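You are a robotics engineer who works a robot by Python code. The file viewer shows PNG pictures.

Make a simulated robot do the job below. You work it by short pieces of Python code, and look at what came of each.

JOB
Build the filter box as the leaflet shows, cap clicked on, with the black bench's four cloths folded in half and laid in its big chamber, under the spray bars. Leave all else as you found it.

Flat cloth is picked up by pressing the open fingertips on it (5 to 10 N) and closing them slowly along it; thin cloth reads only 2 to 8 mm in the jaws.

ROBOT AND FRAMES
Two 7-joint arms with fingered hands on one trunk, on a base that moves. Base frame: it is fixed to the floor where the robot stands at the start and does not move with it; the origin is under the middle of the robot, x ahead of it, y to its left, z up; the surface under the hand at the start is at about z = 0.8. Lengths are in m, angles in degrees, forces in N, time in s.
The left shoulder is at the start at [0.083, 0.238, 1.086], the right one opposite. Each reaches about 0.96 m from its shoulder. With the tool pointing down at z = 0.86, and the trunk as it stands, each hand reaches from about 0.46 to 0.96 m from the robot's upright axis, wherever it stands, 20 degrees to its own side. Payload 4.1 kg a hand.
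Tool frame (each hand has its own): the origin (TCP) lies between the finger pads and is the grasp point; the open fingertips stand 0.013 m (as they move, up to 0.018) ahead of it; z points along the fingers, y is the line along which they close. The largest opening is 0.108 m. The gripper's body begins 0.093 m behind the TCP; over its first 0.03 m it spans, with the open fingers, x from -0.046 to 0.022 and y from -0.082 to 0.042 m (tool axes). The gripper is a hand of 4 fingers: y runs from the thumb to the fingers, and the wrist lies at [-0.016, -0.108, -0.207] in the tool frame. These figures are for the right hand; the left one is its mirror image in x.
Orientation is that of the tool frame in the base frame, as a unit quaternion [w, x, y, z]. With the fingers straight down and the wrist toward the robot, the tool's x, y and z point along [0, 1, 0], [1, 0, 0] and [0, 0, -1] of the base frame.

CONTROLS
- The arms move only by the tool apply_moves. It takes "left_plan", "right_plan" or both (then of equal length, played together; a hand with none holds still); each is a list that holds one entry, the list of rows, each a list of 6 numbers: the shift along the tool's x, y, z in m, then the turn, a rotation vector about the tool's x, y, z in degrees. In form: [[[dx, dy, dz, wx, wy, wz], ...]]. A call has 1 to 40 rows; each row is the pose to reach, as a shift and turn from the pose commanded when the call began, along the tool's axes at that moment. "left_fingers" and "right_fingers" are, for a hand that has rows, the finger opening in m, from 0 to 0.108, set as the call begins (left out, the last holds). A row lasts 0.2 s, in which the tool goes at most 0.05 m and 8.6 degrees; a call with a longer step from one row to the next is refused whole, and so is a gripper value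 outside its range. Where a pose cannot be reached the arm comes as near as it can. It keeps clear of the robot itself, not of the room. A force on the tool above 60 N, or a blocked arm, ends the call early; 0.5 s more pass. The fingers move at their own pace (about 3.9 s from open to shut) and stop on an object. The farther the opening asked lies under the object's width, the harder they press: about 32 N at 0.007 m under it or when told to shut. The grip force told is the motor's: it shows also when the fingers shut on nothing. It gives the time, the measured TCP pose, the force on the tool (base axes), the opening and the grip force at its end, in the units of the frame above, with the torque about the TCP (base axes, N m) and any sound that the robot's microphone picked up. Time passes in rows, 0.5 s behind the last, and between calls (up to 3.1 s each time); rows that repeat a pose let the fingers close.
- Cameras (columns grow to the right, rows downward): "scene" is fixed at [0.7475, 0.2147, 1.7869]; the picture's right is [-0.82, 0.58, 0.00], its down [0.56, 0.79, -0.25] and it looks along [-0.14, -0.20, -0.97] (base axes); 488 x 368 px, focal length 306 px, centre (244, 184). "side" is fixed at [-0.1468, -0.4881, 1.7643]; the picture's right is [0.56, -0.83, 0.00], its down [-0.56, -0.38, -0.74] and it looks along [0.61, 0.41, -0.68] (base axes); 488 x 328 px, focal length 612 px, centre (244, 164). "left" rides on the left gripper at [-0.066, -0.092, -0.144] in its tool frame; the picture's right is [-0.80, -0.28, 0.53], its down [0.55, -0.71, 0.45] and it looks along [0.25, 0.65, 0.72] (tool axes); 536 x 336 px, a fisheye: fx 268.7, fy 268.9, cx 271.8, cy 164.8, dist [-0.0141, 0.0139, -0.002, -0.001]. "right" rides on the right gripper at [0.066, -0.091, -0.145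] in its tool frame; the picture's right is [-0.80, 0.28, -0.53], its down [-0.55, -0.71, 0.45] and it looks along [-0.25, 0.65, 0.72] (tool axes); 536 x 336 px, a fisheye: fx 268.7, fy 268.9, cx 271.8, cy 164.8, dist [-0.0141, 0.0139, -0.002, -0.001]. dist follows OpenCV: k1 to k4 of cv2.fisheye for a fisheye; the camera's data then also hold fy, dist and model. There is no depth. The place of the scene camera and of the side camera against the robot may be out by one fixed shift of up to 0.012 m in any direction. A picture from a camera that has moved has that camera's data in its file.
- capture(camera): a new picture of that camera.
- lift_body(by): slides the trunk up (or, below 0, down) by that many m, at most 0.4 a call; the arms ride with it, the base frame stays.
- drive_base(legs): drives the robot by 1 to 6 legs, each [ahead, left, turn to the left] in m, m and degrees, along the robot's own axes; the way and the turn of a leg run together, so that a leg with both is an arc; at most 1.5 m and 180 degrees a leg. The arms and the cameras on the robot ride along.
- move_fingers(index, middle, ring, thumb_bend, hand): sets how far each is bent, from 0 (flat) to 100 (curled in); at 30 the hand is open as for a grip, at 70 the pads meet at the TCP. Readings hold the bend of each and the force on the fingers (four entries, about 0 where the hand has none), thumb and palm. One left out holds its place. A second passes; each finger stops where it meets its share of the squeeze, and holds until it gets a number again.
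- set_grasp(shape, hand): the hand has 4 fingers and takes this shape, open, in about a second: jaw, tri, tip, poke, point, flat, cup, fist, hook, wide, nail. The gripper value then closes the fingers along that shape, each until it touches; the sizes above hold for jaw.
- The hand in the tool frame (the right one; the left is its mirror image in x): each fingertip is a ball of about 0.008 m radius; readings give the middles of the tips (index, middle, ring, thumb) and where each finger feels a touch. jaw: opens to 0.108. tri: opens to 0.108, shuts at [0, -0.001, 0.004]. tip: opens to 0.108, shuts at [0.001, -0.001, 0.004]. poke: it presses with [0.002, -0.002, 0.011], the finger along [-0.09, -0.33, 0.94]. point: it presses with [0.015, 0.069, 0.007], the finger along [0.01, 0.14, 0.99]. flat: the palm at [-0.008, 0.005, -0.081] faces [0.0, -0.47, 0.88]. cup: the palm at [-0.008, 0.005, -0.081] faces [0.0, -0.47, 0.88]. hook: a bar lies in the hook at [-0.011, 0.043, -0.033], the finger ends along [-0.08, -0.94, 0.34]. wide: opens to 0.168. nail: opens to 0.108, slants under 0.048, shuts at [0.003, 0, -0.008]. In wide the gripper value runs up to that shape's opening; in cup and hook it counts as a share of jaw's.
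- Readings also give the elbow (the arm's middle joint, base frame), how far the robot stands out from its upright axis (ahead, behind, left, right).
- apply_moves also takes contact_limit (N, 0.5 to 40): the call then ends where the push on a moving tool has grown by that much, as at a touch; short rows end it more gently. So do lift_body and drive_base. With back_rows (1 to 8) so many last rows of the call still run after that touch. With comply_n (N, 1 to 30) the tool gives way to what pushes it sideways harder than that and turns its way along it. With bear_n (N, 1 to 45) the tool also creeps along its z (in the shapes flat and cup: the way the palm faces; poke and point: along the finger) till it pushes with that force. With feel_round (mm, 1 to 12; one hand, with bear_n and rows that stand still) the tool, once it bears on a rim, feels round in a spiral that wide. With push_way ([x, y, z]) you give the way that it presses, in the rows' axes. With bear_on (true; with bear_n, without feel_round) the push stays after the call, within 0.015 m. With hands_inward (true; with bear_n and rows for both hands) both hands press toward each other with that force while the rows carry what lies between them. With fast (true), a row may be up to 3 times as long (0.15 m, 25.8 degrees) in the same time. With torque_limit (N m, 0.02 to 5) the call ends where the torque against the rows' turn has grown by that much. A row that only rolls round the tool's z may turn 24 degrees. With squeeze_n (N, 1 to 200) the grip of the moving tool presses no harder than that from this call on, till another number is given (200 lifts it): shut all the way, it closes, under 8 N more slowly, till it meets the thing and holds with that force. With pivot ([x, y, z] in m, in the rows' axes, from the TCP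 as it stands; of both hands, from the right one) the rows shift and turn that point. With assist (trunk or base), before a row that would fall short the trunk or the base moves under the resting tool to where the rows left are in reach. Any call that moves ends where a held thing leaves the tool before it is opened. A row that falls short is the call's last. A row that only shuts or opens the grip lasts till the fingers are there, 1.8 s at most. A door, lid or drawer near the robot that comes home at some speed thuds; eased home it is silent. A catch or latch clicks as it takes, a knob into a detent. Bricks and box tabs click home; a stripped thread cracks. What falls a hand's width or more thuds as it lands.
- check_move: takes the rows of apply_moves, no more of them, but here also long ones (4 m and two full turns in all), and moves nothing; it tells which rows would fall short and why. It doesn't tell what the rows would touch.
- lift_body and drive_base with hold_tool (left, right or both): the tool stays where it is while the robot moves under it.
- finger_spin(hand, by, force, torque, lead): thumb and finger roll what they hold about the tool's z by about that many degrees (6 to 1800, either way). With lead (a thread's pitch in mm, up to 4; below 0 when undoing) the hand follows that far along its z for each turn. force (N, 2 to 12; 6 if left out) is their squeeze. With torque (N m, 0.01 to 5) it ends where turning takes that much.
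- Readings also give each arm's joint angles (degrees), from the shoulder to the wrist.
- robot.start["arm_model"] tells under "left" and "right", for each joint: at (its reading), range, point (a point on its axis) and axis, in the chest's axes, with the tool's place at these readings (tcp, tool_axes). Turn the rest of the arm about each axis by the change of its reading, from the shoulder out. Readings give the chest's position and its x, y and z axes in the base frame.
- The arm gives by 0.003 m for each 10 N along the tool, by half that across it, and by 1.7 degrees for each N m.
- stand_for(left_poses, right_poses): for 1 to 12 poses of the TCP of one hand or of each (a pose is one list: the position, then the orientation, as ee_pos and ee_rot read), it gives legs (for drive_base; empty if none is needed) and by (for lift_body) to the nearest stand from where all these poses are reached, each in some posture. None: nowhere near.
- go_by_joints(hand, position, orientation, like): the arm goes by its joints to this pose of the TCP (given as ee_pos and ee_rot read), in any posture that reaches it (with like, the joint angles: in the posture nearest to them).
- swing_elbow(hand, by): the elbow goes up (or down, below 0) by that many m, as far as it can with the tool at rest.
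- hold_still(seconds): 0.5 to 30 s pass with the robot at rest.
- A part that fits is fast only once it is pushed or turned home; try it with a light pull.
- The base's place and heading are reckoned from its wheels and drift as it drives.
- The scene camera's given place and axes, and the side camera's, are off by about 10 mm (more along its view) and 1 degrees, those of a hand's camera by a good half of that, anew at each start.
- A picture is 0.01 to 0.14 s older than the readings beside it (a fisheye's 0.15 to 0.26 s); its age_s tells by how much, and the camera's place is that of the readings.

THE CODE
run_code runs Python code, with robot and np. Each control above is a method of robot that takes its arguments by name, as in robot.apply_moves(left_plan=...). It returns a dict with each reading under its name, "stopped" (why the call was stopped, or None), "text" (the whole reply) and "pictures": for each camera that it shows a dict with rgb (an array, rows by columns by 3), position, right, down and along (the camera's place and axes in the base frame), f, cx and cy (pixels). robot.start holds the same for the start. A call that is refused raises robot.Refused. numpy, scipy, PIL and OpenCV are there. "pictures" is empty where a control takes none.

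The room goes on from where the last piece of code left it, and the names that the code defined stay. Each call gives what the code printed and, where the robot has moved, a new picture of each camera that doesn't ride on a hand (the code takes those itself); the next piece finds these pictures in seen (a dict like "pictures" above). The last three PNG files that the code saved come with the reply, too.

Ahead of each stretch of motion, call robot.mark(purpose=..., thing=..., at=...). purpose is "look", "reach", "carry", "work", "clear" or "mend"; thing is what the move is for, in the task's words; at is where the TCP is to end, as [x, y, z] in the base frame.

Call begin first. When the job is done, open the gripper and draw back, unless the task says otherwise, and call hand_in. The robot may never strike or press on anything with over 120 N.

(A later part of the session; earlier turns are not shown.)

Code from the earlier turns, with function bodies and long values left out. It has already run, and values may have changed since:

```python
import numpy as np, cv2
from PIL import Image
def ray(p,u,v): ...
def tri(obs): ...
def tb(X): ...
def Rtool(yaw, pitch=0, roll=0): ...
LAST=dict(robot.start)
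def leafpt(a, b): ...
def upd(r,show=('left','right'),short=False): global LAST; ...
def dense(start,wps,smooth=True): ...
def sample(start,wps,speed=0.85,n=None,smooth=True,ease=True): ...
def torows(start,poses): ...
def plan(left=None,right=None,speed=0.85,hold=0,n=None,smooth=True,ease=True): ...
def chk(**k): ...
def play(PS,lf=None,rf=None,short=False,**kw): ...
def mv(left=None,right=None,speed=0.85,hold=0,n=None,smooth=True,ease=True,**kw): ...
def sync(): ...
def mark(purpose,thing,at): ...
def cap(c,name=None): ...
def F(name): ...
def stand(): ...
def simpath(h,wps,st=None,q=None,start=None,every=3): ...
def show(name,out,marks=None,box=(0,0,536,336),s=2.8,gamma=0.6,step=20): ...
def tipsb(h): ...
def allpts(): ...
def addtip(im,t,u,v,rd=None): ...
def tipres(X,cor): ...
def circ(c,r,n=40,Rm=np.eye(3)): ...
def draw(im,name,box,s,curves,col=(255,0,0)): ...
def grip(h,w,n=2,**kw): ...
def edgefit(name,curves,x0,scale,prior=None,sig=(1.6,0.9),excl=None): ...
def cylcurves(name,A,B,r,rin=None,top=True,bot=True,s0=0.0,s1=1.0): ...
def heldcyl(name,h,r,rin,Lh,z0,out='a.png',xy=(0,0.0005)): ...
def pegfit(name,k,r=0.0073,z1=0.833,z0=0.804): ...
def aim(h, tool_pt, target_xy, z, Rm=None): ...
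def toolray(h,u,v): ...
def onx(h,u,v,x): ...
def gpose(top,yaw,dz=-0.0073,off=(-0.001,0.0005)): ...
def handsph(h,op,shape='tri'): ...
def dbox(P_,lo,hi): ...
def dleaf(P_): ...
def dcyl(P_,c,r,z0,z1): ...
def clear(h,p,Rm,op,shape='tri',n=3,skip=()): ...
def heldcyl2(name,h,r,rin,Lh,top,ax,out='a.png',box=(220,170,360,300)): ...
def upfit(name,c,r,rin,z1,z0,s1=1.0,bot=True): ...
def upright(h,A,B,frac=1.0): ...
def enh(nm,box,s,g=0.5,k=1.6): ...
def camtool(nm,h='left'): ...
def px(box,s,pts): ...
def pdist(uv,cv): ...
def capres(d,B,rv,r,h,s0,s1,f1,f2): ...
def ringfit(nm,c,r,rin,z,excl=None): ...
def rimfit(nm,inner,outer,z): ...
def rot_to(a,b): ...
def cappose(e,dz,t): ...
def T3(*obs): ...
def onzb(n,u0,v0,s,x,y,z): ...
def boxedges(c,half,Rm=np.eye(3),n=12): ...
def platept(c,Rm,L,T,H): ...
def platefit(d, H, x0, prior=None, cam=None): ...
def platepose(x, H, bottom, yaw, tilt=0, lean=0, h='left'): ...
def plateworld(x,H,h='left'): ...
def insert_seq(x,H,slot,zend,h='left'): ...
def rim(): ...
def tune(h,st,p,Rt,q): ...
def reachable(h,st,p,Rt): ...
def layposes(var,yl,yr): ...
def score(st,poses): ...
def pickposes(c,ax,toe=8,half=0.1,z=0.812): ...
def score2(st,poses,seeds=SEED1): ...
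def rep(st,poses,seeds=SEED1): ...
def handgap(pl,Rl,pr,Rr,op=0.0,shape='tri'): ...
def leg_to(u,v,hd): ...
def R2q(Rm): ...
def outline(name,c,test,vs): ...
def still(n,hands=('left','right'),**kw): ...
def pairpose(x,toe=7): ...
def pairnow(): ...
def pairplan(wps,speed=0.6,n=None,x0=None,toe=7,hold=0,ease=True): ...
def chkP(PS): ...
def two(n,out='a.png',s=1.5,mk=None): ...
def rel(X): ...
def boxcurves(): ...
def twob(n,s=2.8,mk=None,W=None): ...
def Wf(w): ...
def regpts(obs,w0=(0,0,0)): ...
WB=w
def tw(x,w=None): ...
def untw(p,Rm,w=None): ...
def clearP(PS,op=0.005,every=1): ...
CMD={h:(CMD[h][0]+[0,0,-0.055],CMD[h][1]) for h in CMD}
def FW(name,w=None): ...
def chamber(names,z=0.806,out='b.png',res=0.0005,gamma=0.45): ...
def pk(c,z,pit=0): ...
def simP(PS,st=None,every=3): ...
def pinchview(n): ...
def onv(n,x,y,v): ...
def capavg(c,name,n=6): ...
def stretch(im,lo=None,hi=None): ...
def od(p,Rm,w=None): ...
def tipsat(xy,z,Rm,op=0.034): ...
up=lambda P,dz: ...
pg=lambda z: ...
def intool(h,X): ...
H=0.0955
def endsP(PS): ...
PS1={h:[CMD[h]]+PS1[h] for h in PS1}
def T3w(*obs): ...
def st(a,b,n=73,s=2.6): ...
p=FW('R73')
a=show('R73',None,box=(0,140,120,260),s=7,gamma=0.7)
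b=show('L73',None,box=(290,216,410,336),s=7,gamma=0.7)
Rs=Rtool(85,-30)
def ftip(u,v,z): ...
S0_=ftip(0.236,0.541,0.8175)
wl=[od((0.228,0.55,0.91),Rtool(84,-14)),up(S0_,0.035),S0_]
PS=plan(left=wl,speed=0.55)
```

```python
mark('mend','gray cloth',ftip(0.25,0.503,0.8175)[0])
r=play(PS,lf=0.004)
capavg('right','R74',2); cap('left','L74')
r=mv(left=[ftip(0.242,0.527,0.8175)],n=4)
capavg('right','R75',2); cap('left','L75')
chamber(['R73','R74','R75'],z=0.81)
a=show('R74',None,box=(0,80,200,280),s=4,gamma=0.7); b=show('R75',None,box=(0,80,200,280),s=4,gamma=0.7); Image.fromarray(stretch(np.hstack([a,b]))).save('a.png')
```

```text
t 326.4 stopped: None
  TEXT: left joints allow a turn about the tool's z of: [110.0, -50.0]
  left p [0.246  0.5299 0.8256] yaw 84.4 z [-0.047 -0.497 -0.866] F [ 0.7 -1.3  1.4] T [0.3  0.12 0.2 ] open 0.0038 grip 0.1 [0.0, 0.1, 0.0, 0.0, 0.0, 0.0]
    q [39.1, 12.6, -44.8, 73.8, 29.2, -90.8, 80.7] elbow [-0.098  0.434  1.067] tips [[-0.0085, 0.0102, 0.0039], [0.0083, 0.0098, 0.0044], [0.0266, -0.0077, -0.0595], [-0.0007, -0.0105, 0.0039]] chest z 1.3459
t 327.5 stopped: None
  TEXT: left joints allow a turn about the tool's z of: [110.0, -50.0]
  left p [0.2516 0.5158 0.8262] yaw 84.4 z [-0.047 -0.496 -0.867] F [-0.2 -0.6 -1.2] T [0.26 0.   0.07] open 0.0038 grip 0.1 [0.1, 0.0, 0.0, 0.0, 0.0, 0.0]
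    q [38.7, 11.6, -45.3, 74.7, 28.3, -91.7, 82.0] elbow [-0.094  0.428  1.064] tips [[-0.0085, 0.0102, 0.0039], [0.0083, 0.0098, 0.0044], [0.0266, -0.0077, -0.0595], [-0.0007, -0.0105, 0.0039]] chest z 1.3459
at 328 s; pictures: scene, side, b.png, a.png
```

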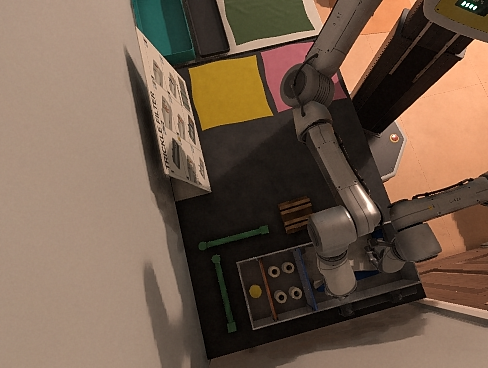

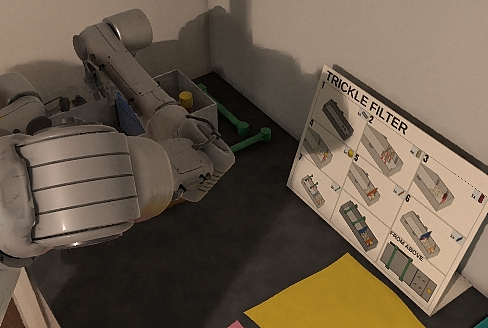

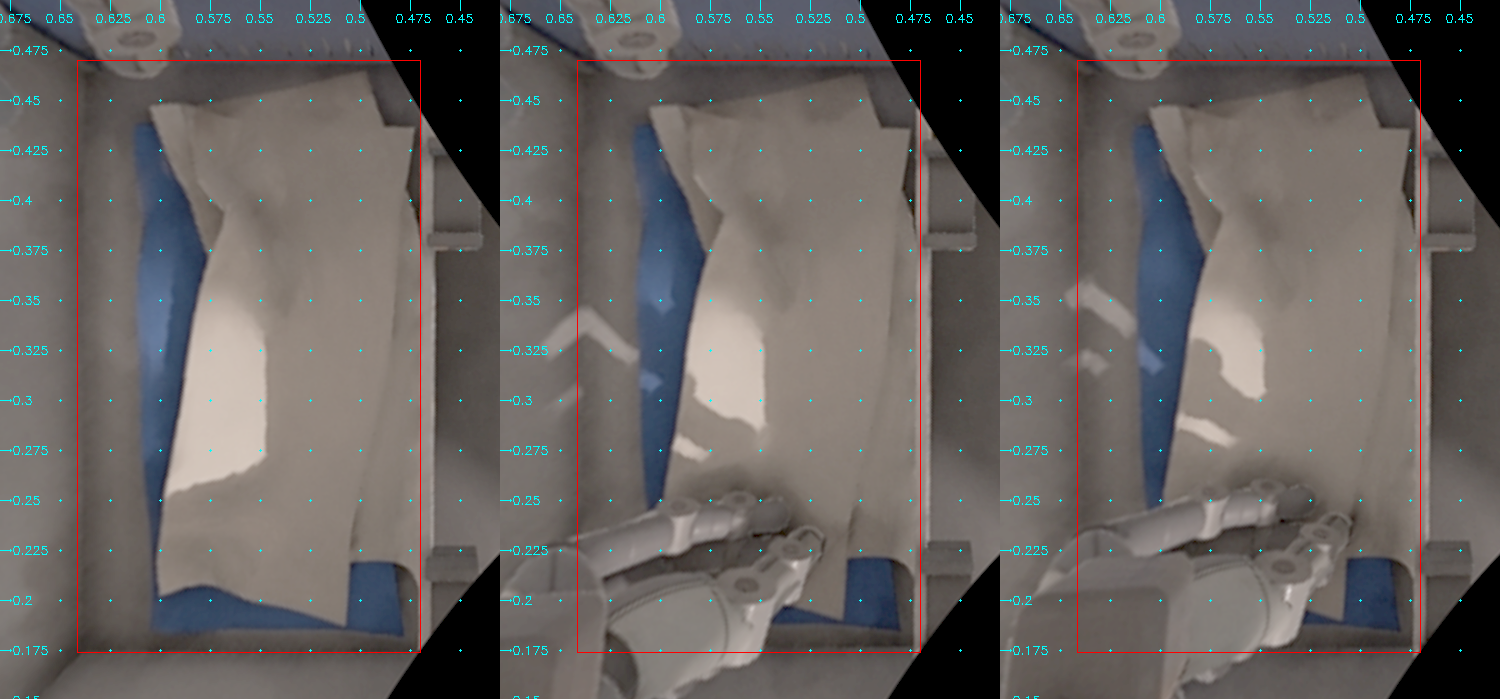

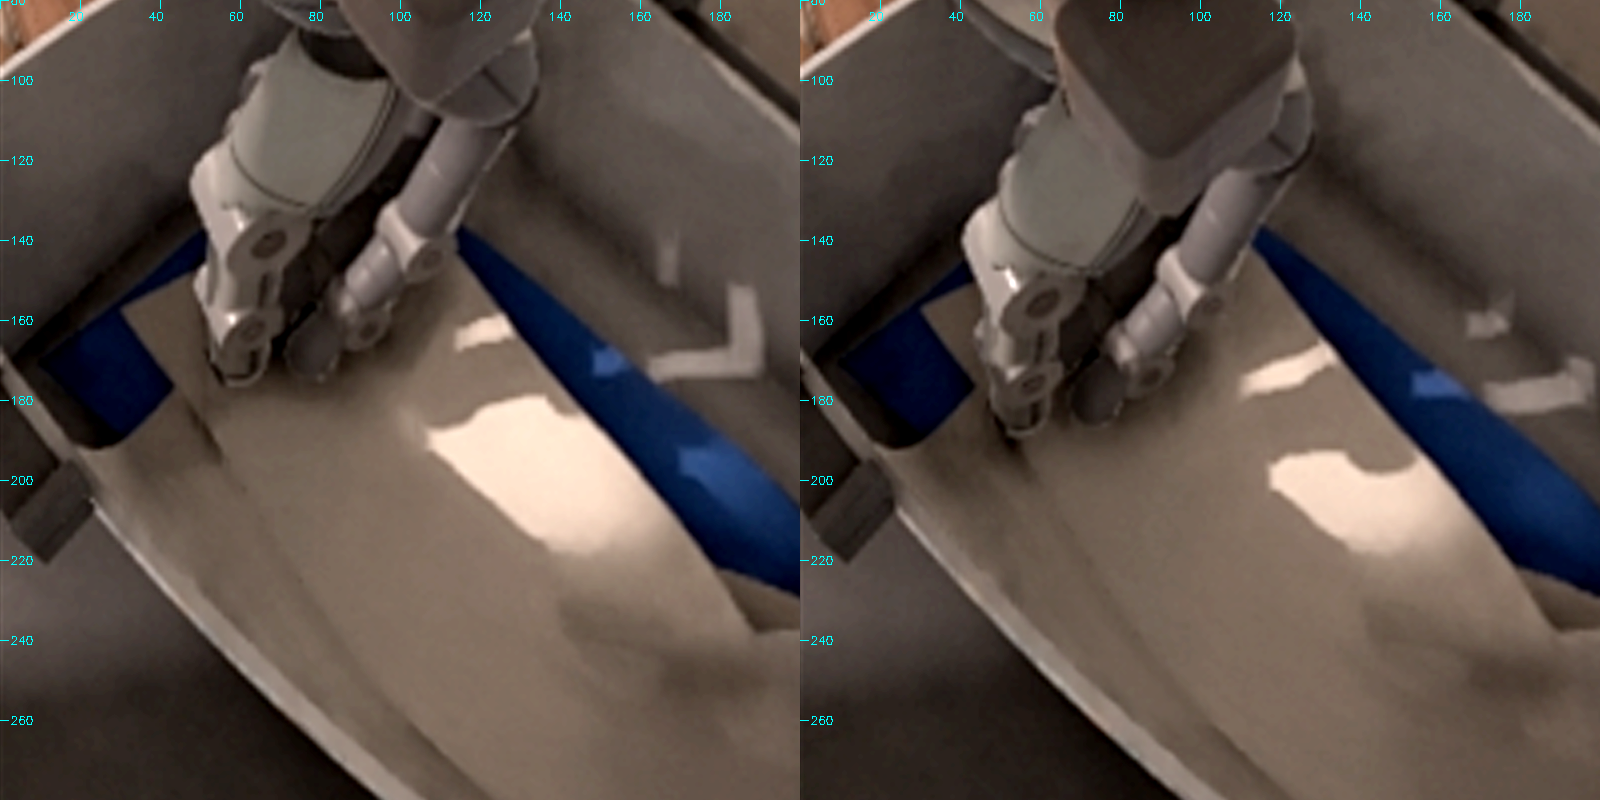

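```python
r=mv(left=[ftip(0.236,0.544,0.818),ftip(0.236,0.544,0.8145)],n=4,hold=2,smooth=False)
print(LAST.get('left_mean force'))
r=mv(left=[ftip(0.241,0.533,0.8145)],n=3,hold=1)
capavg('right','R76',2); cap('left','L76')
chamber(['R75','R76','L76'],z=0.808)
a=show('R75',None,box=(0,80,200,280),s=4,gamma=0.7); b=show('R76',None,box=(0,80,200,280),s=4,gamma=0.7); Image.fromarray(stretch(np.hstack([a,b]))).save('a.png')
```

```text
t 328.8 stopped: None
  TEXT: left joints allow a turn about the tool's z of: [110.0, -50.0]
  left p [0.2457 0.5329 0.8236] yaw 84.4 z [-0.047 -0.496 -0.867] F [ 0.9 -1.4  0.7] T [0.42 0.16 0.14] open 0.0042 grip 0.1 [0.0, 0.0, 0.0, 0.0, 0.0, 0.0]
    q [39.1, 12.5, -44.6, 73.0, 29.0, -90.3, 80.3] elbow [-0.097  0.434  1.067] tips [[-0.0085, 0.0102, 0.0039], [0.0083, 0.0098, 0.0044], [0.0266, -0.0077, -0.0595], [-0.0007, -0.0105, 0.0039]] chest z 1.3459
[0.45, -1.28, 0.19]
t 330.1 stopped: None
  TEXT: left joints allow a turn about the tool's z of: [110.0, -50.0]
  left p [0.2506 0.5217 0.823 ] yaw 84.4 z [-0.047 -0.496 -0.867] F [ 0.1 -0.6  1.6] T [0.36 0.21 0.08] open 0.0034 grip 0.0 [0.0, 0.0, 0.0, 0.1, 0.1, 0.1]
    q [38.8, 11.6, -45.0, 73.5, 28.3, -90.8, 81.3] elbow [-0.094  0.429  1.065] tips [[-0.0095, 0.0083, 0.0039], [0.0083, 0.0098, 0.0044], [0.0266, -0.0077, -0.0595], [-0.0011, -0.01, 0.0037]] chest z 1.3459
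at 330 s; pictures: scene, side, b.png, a.png
```

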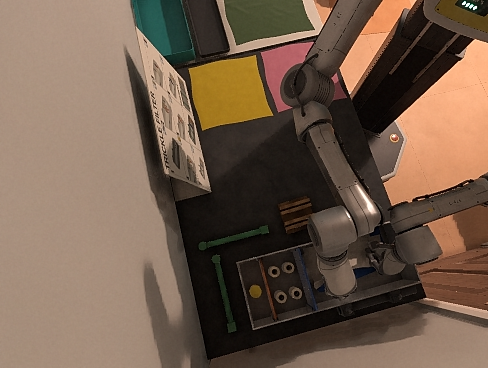

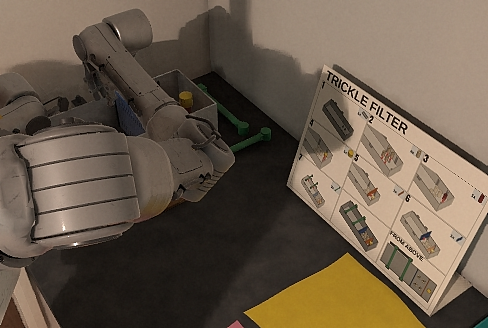

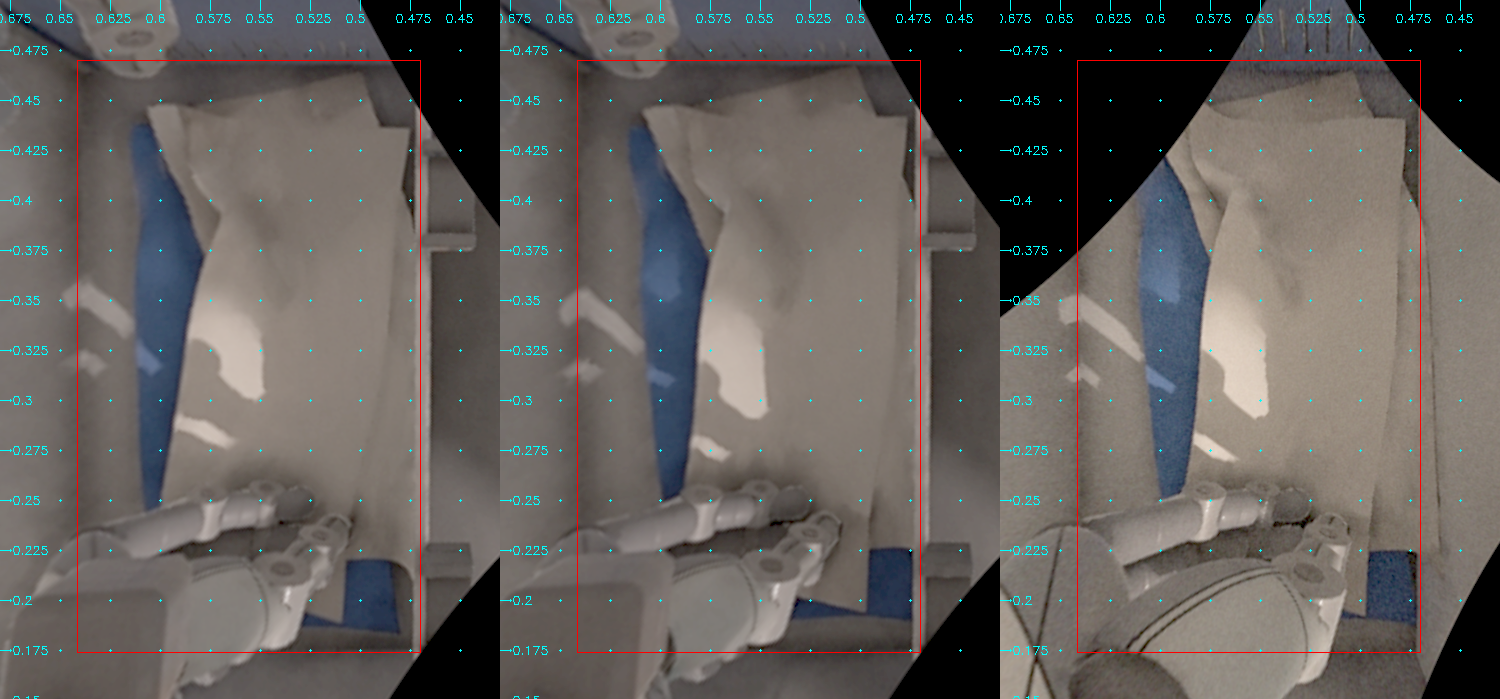

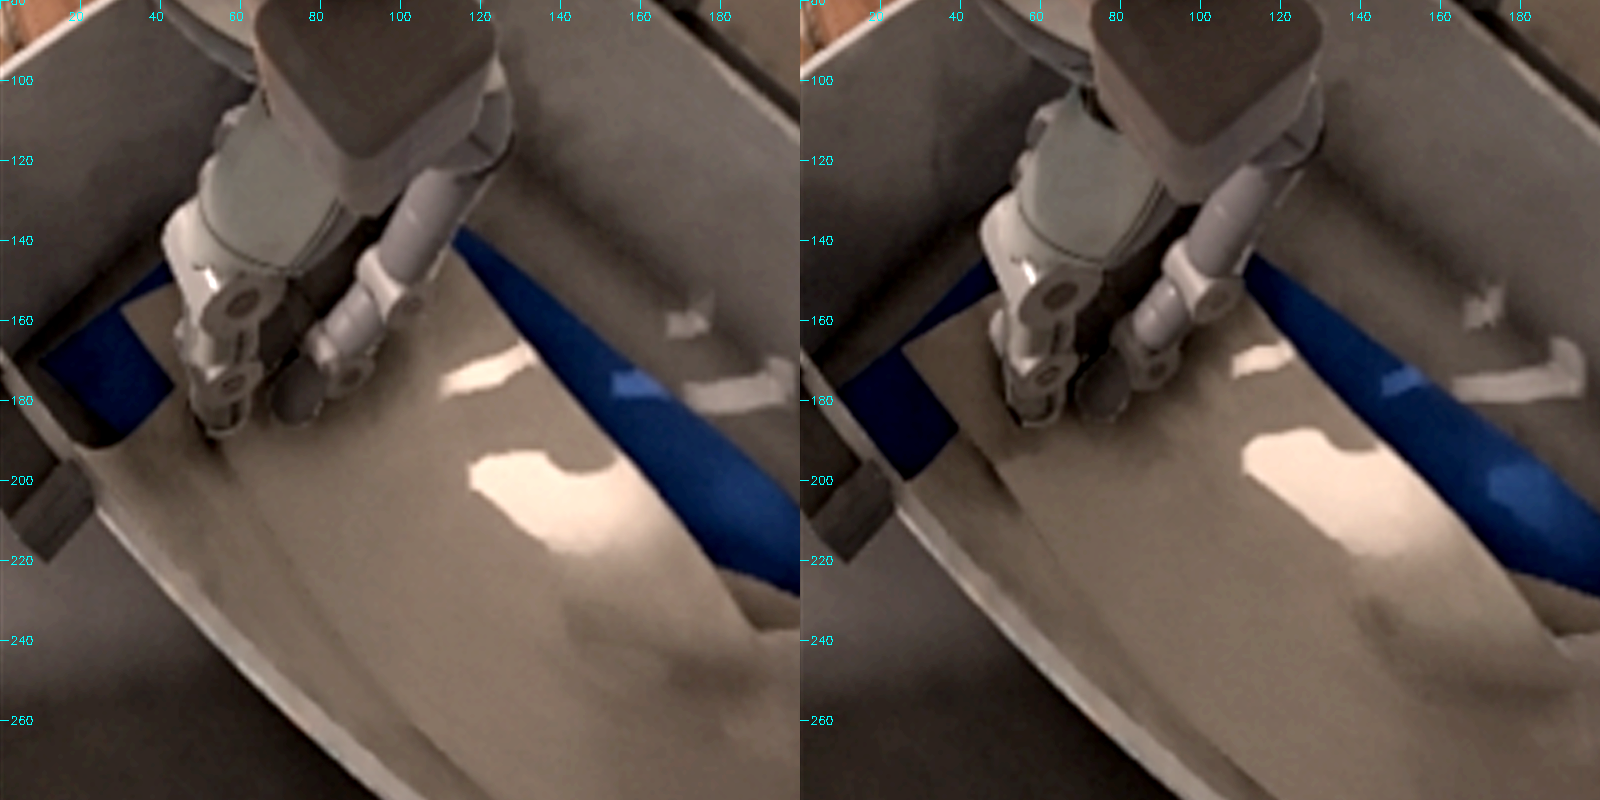

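```python
Rn=Rtool(87,-3)
N0=od((0.238,0.570,0.865),Rn)
mark('mend','gray cloth',N0[0]-[0,0,0.04])
PS=plan(left=[up(CMD['left'],0.02),N0],speed=0.6); chkP(PS)
r=play({'left':PS['left'][:2]},short=True); r=play({'left':PS['left'][2:]+[PS['left'][-1]]*3},lf=0.04,short=True)
capavg('left','L77',3); capavg('right','R77',3); cap('scene','S77'); chamber(['L77','R77','S77'],z=0.81)
a=show('L77',None,box=(236,36,536,336),s=2.7,gamma=0.7); b=show('R77',None,box=(0,60,270,336),s=2.7*300/276,gamma=0.7); Image.fromarray(stretch(np.hstack([a[:808],b[:808]]))).save('a.png')
```

```text
8 rows: every row is in reach
left 
t 331.0 stopped: None
  TEXT: left joints allow a turn about the tool's z of: [120.0, -60.0]
  left p [0.2501 0.5229 0.8494] yaw 84.7 z [-0.035 -0.437 -0.899] F [ 0.7 -0.5 -0.8] T [0.19 0.28 0.06] open 0.0038 grip 0.0 [0.0, 0.0, 0.1, 0.0, 0.0, 0.1]
t 332.8 stopped: None
  TEXT: left joints allow a turn about the tool's z of: [170.0, -80.0]
  left p [0.2483 0.5632 0.8662] yaw 86.4 z [ 0.001 -0.048 -0.999] F [ 1.1 -1.1 -0.7] T [0.38 0.01 0.15] open 0.0391 grip 0.0 [0.0, 0.1, 0.0, 0.0, 0.0, 0.1]
at 333 s; pictures: scene, side, b.png, a.png
```

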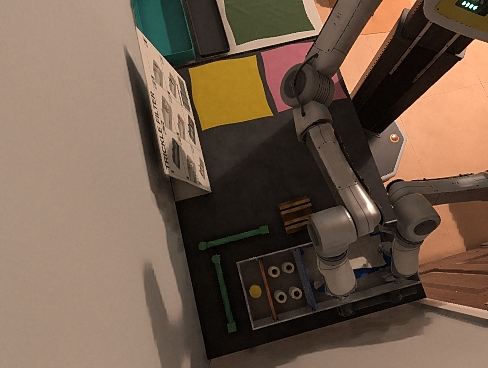

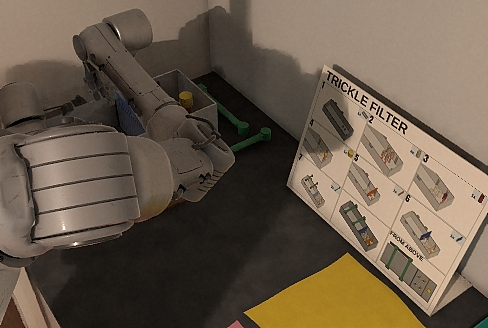

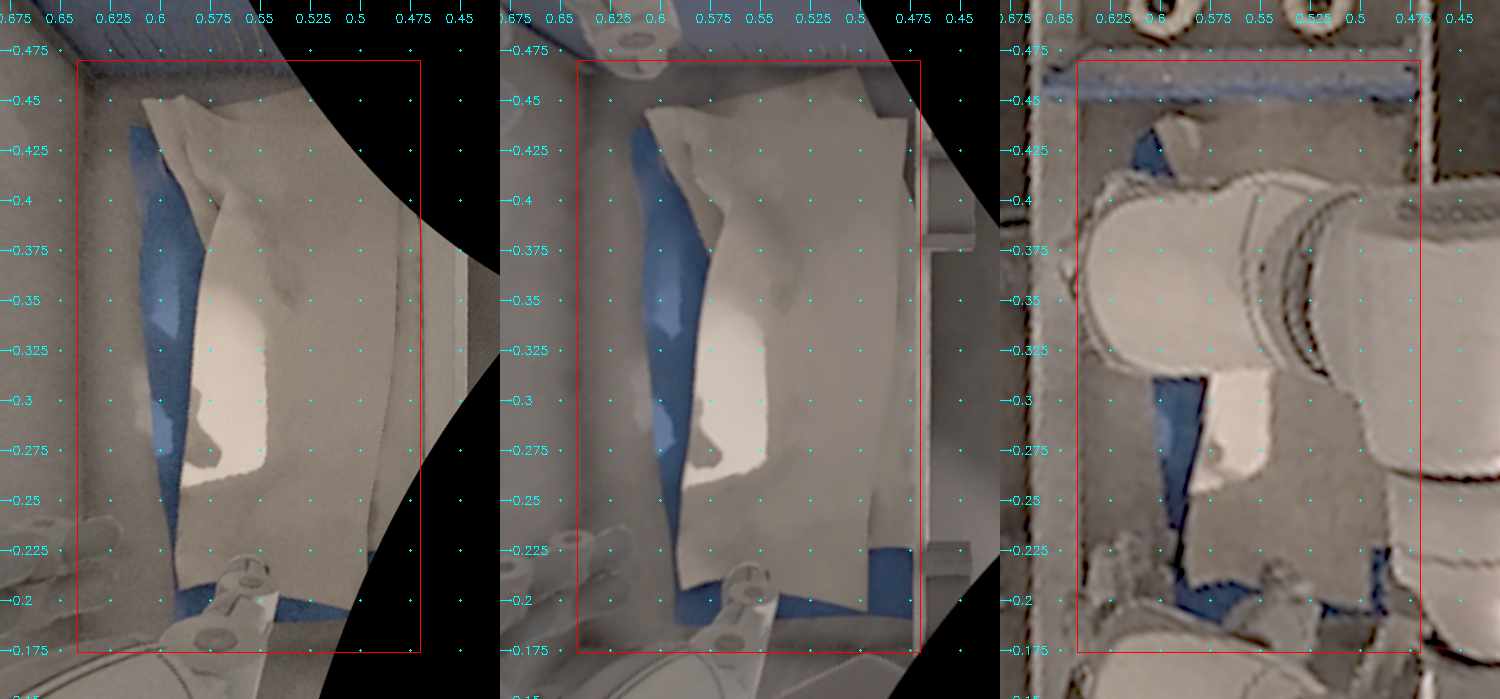

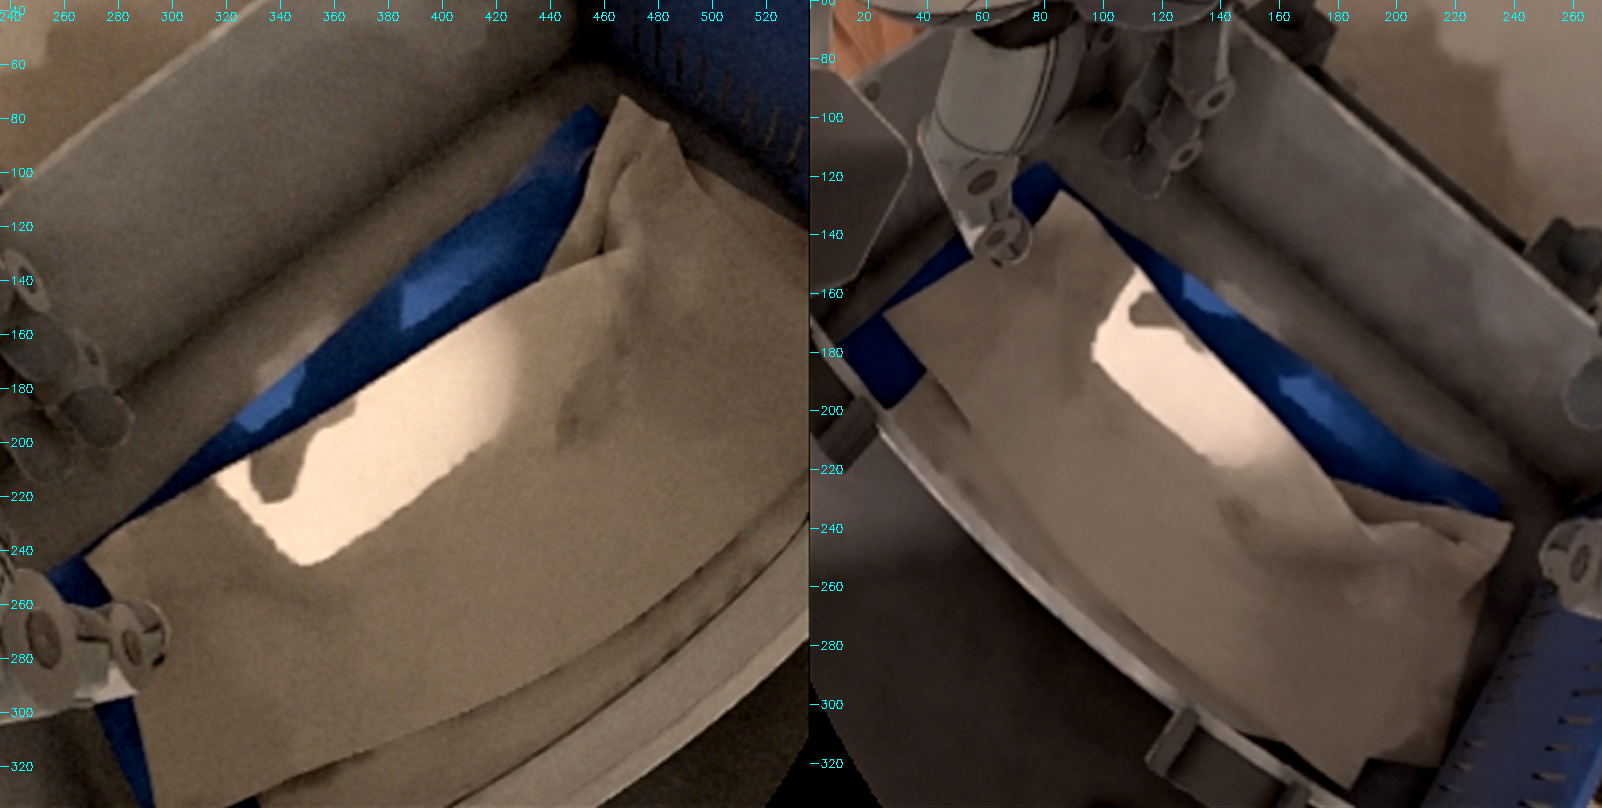

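```python
print(T3w(('L77',0,0,1,268,242.5),('R77',0,0,1,86,125)),T3w(('L77',0,0,1,261,240),('R77',0,0,1,80.5,115)))
N1=od((0.238,0.571,0.8195),Rtool(88,1.5))
r=mv(left=[N1],n=5,hold=1)
cap('left','L78'); cap('right','R78')
r=still(4,('left',),lf=0.0,squeeze_n=7)
capavg('left','L79',2); capavg('right','R79',2); chamber(['L78','L79','R79'],z=0.81)
a=show('L79',None,box=(200,136,400,336),s=4,gamma=0.7); b=show('R79',None,box=(0,60,200,260),s=4,gamma=0.7); Image.fromarray(stretch(np.hstack([a,b]))).save('a.png')
```

```text
(array([0.2022, 0.5937, 0.8013]), 0.4) (array([0.2366, 0.5573, 0.8863]), 3.6)
t 334.2 stopped: None
  TEXT: left joints allow a turn about the tool's z of: [100.0, -70.0]
  left p [0.2485 0.5647 0.8205] yaw 87.5 z [ 0.006  0.023 -1.   ] F [ 0.  -0.6 -1. ] T [ 0.2  -0.12  0.02] open 0.0395 grip 0.1 [0.0, 0.0, 0.0, 0.0, 0.1, 0.1]
    q [36.7, 13.5, -59.8, 75.6, -0.1, -87.5, 98.9] elbow [-0.113  0.424  1.052] tips [[-0.0089, 0.0286, 0.0042], [0.0108, 0.0279, 0.0047], [0.0266, -0.0077, -0.0595], [0.002, -0.0282, 0.0025]] chest z 1.3457
t 337.3 stopped: None
  TEXT: left joints allow a turn about the tool's z of: [100.0, -70.0]
  left p [0.2485 0.5652 0.8225] yaw 87.5 z [ 0.006  0.025 -1.   ] F [-0.   0.9  3.1] T [ 0.21 -0.13 -0.05] open 0.0 grip 7.7 [0.0, 0.0, 0.1, 0.0, 0.0, 0.1]
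    q [36.7, 13.6, -59.7, 75.7, -0.1, -87.6, 98.8] elbow [-0.113  0.424  1.053] tips [[-0.0104, -0.0017, 0.0027], [0.009, 0.0041, 0.0064], [0.027, -0.0062, -0.0687], [-0.0016, -0.0084, 0.0047]] chest z 1.3457
at 338 s; pictures: scene, side, b.png, a.png
```

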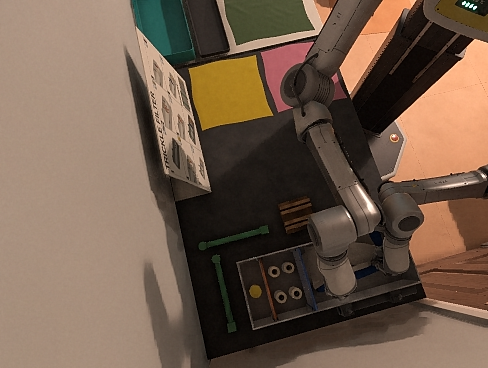

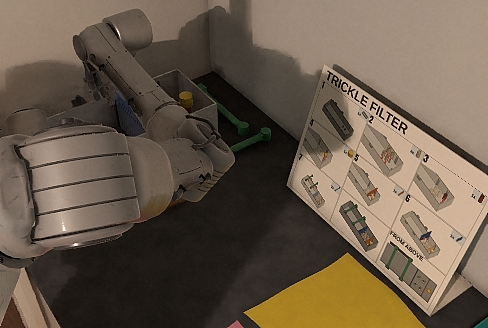

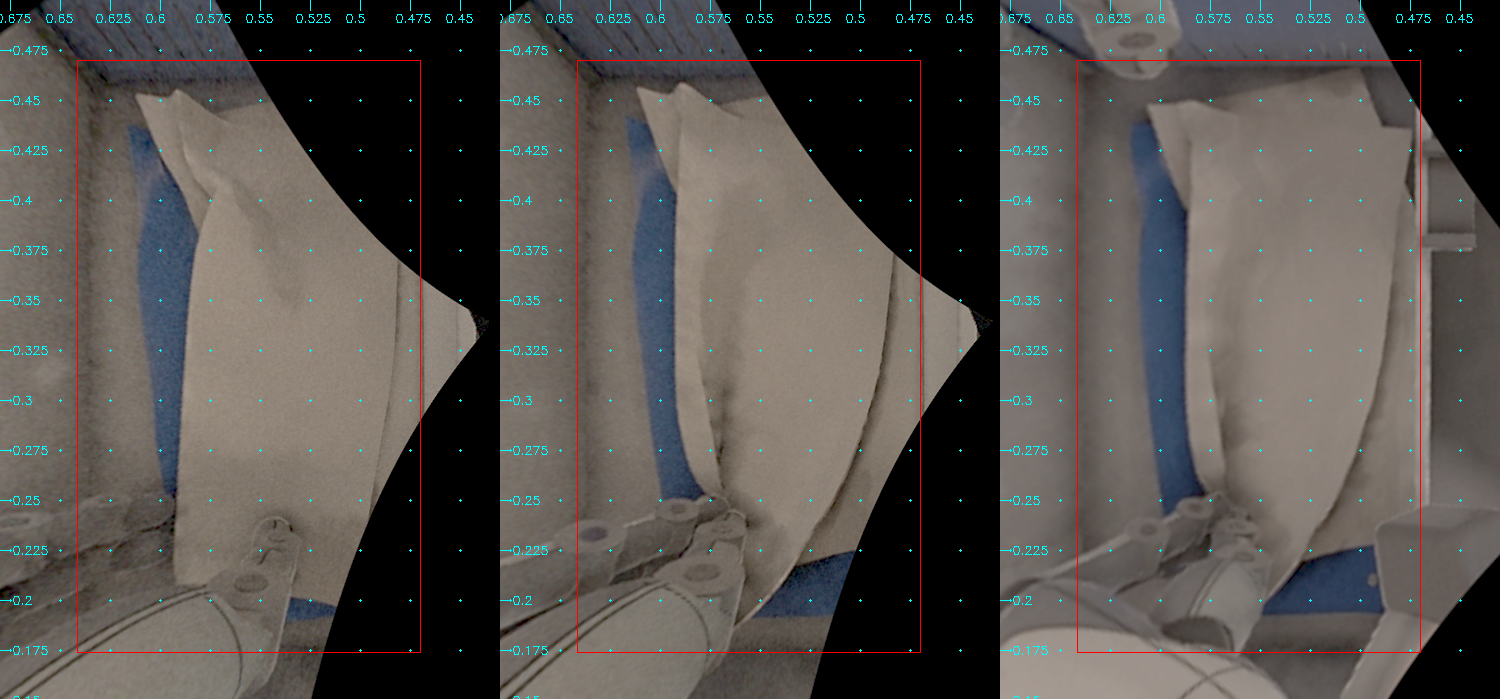

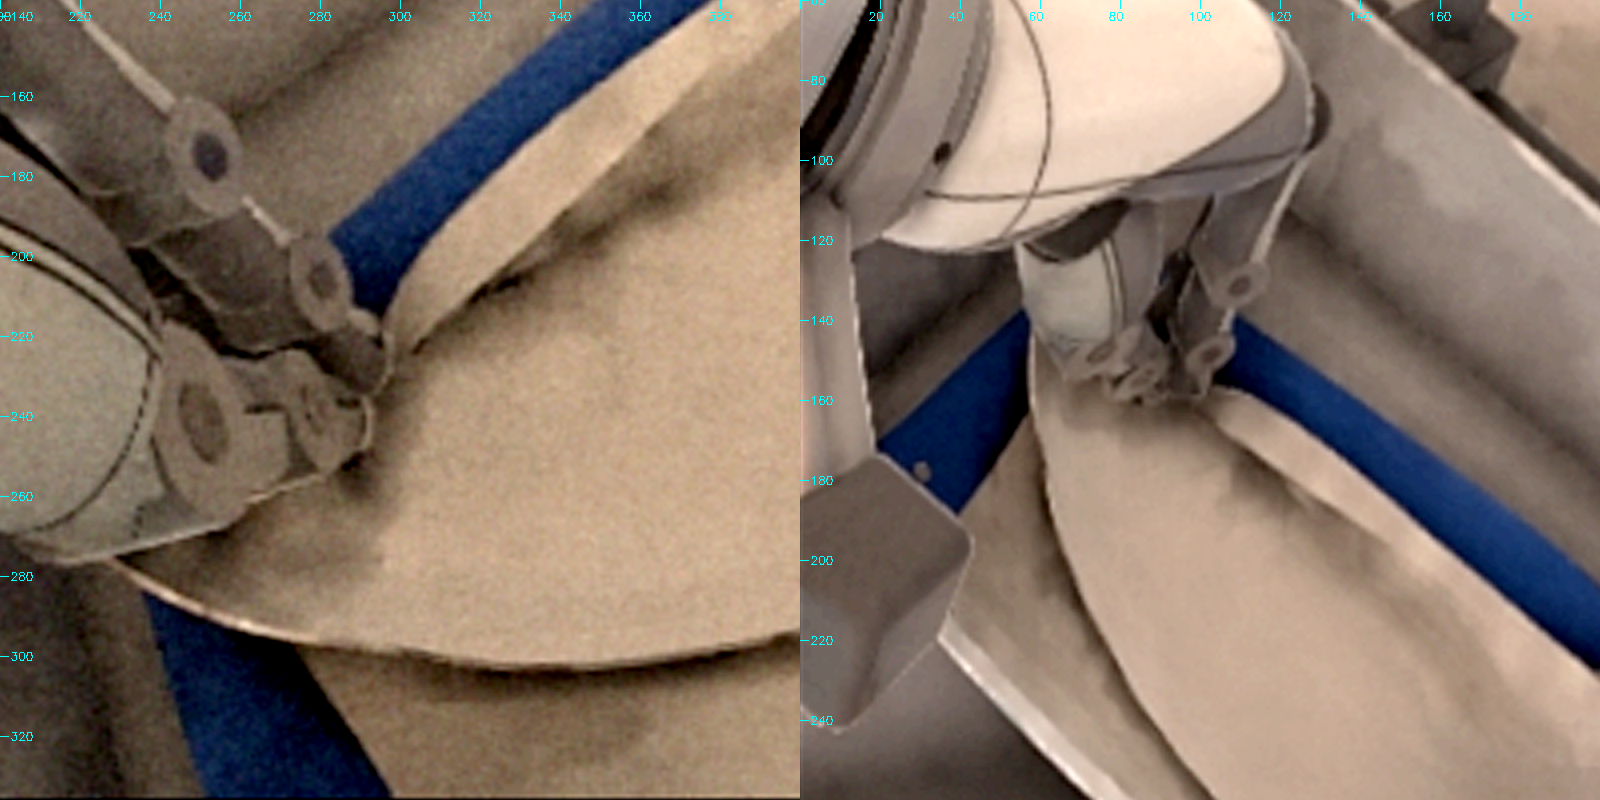

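```python
r=play({'left':[up(CMD['left'],d) for d in (0.005,0.012,0.02,0.025)]})
capavg('left','L80',2); capavg('right','R80',2); cap('scene','S80'); chamber(['L80','R80','S80'],z=0.81)
a=show('L80',None,box=(200,136,400,336),s=4,gamma=0.7); b=show('R80',None,box=(0,60,200,260),s=4,gamma=0.7); Image.fromarray(stretch(np.hstack([a,b]))).save('a.png')
```

```text
t 338.9 stopped: None
  TEXT: left joints allow a turn about the tool's z of: [100.0, -80.0]
  left p [0.2482 0.5641 0.845 ] yaw 87.5 z [ 0.006  0.023 -1.   ] F [ 0.1  1.3 -2.3] T [ 0.04 -0.22 -0.06] open 0.0 grip 6.8 [0.0, 0.0, 0.0, 0.0, 0.0, 0.1]
    q [37.0, 14.2, -58.2, 79.5, 0.2, -91.0, 97.3] elbow [-0.115  0.428  1.055] tips [[-0.0104, -0.0017, 0.0027], [0.009, 0.0041, 0.0064], [0.0274, -0.0046, -0.071], [-0.0016, -0.0084, 0.0047]] chest z 1.3457
at 342 s; pictures: scene, side, b.png, a.png
```

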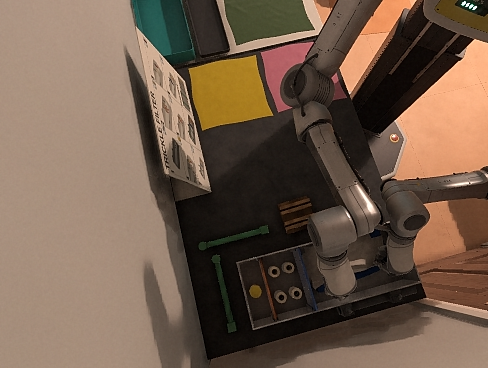

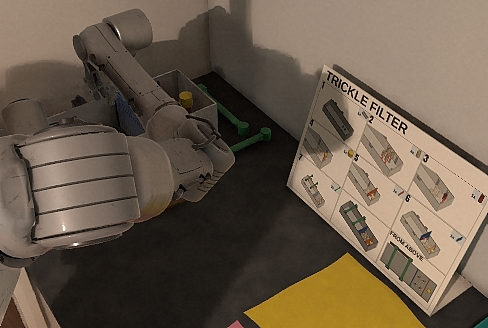

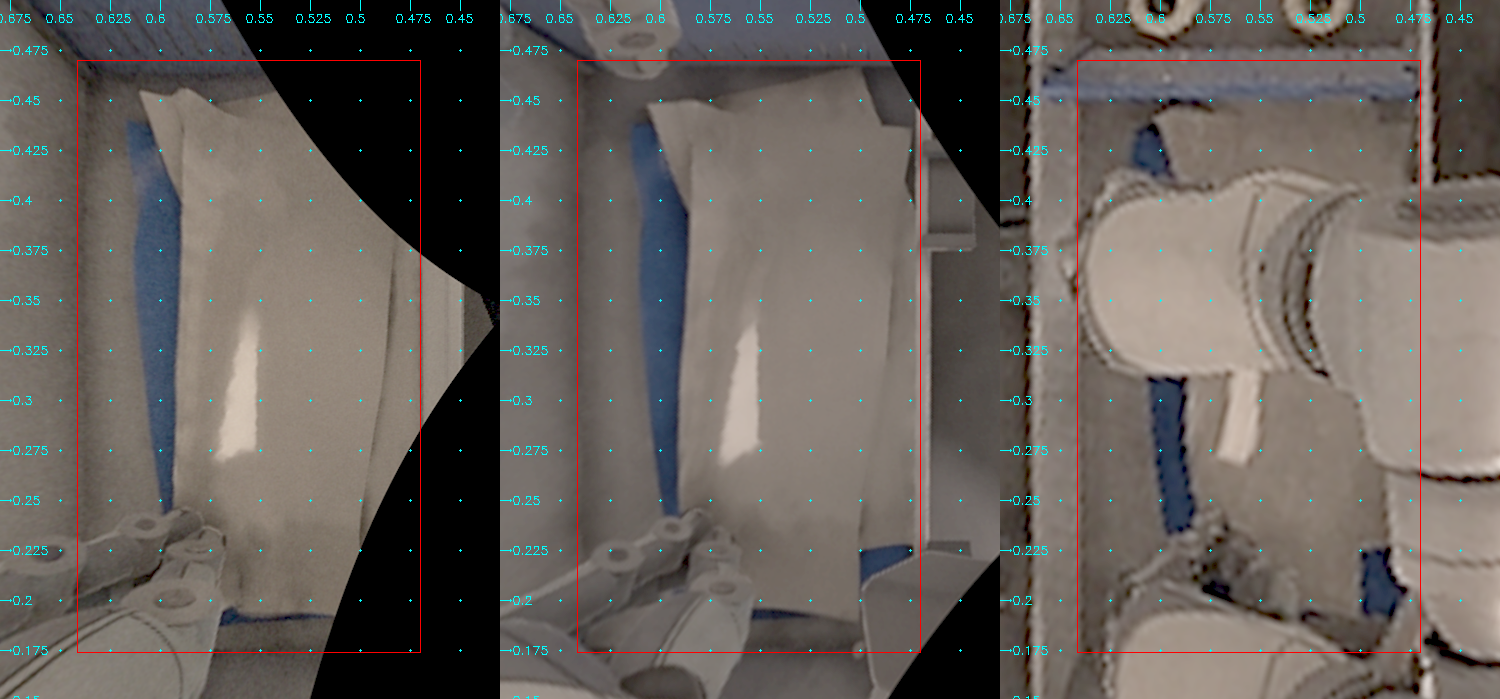

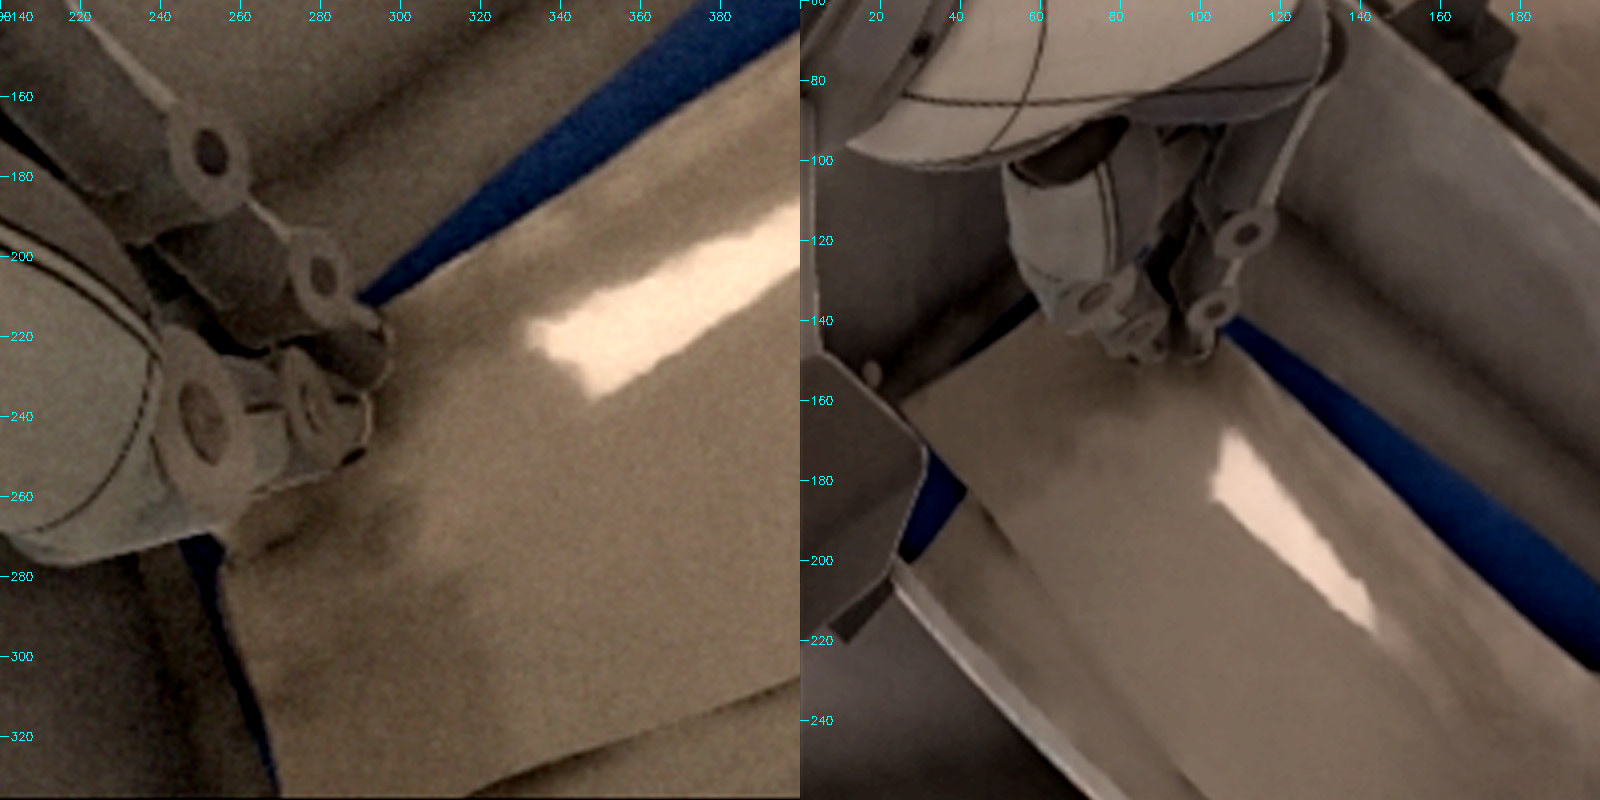

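```python
r=play({'left':[(CMD['left'][0]+[d*0.15,0,d],CMD['left'][1]) for d in (0.006,0.014,0.021,0.025)]})
capavg('left','L81',2); capavg('right','R81',2); cap('scene','S81'); chamber(['L81','R81','S81'],z=0.81)
a=show('L81',None,box=(200,136,400,336),s=4,gamma=0.7); b=show('R81',None,box=(0,60,200,260),s=4,gamma=0.7); Image.fromarray(stretch(np.hstack([a,b]))).save('a.png')
```

```text
t 346.8 stopped: None
  TEXT: left joints allow a turn about the tool's z of: [100.0, -80.0]
  left p [0.252  0.5643 0.8705] yaw 87.5 z [ 0.006  0.023 -1.   ] F [ 1.5 -0.9 -1.2] T [0.21 0.09 0.06] open 0.0 grip 6.8 [0.0, 0.0, 0.0, 0.0, 0.1, 0.1]
    q [37.9, 14.3, -56.7, 82.3, 0.8, -94.2, 95.7] elbow [-0.111  0.433  1.06 ] tips [[-0.0105, -0.0002, 0.0041], [0.009, 0.0041, 0.0064], [0.0274, -0.0046, -0.071], [-0.0016, -0.0084, 0.0047]] chest z 1.3457
at 350 s; pictures: scene, side, b.png, a.png
```

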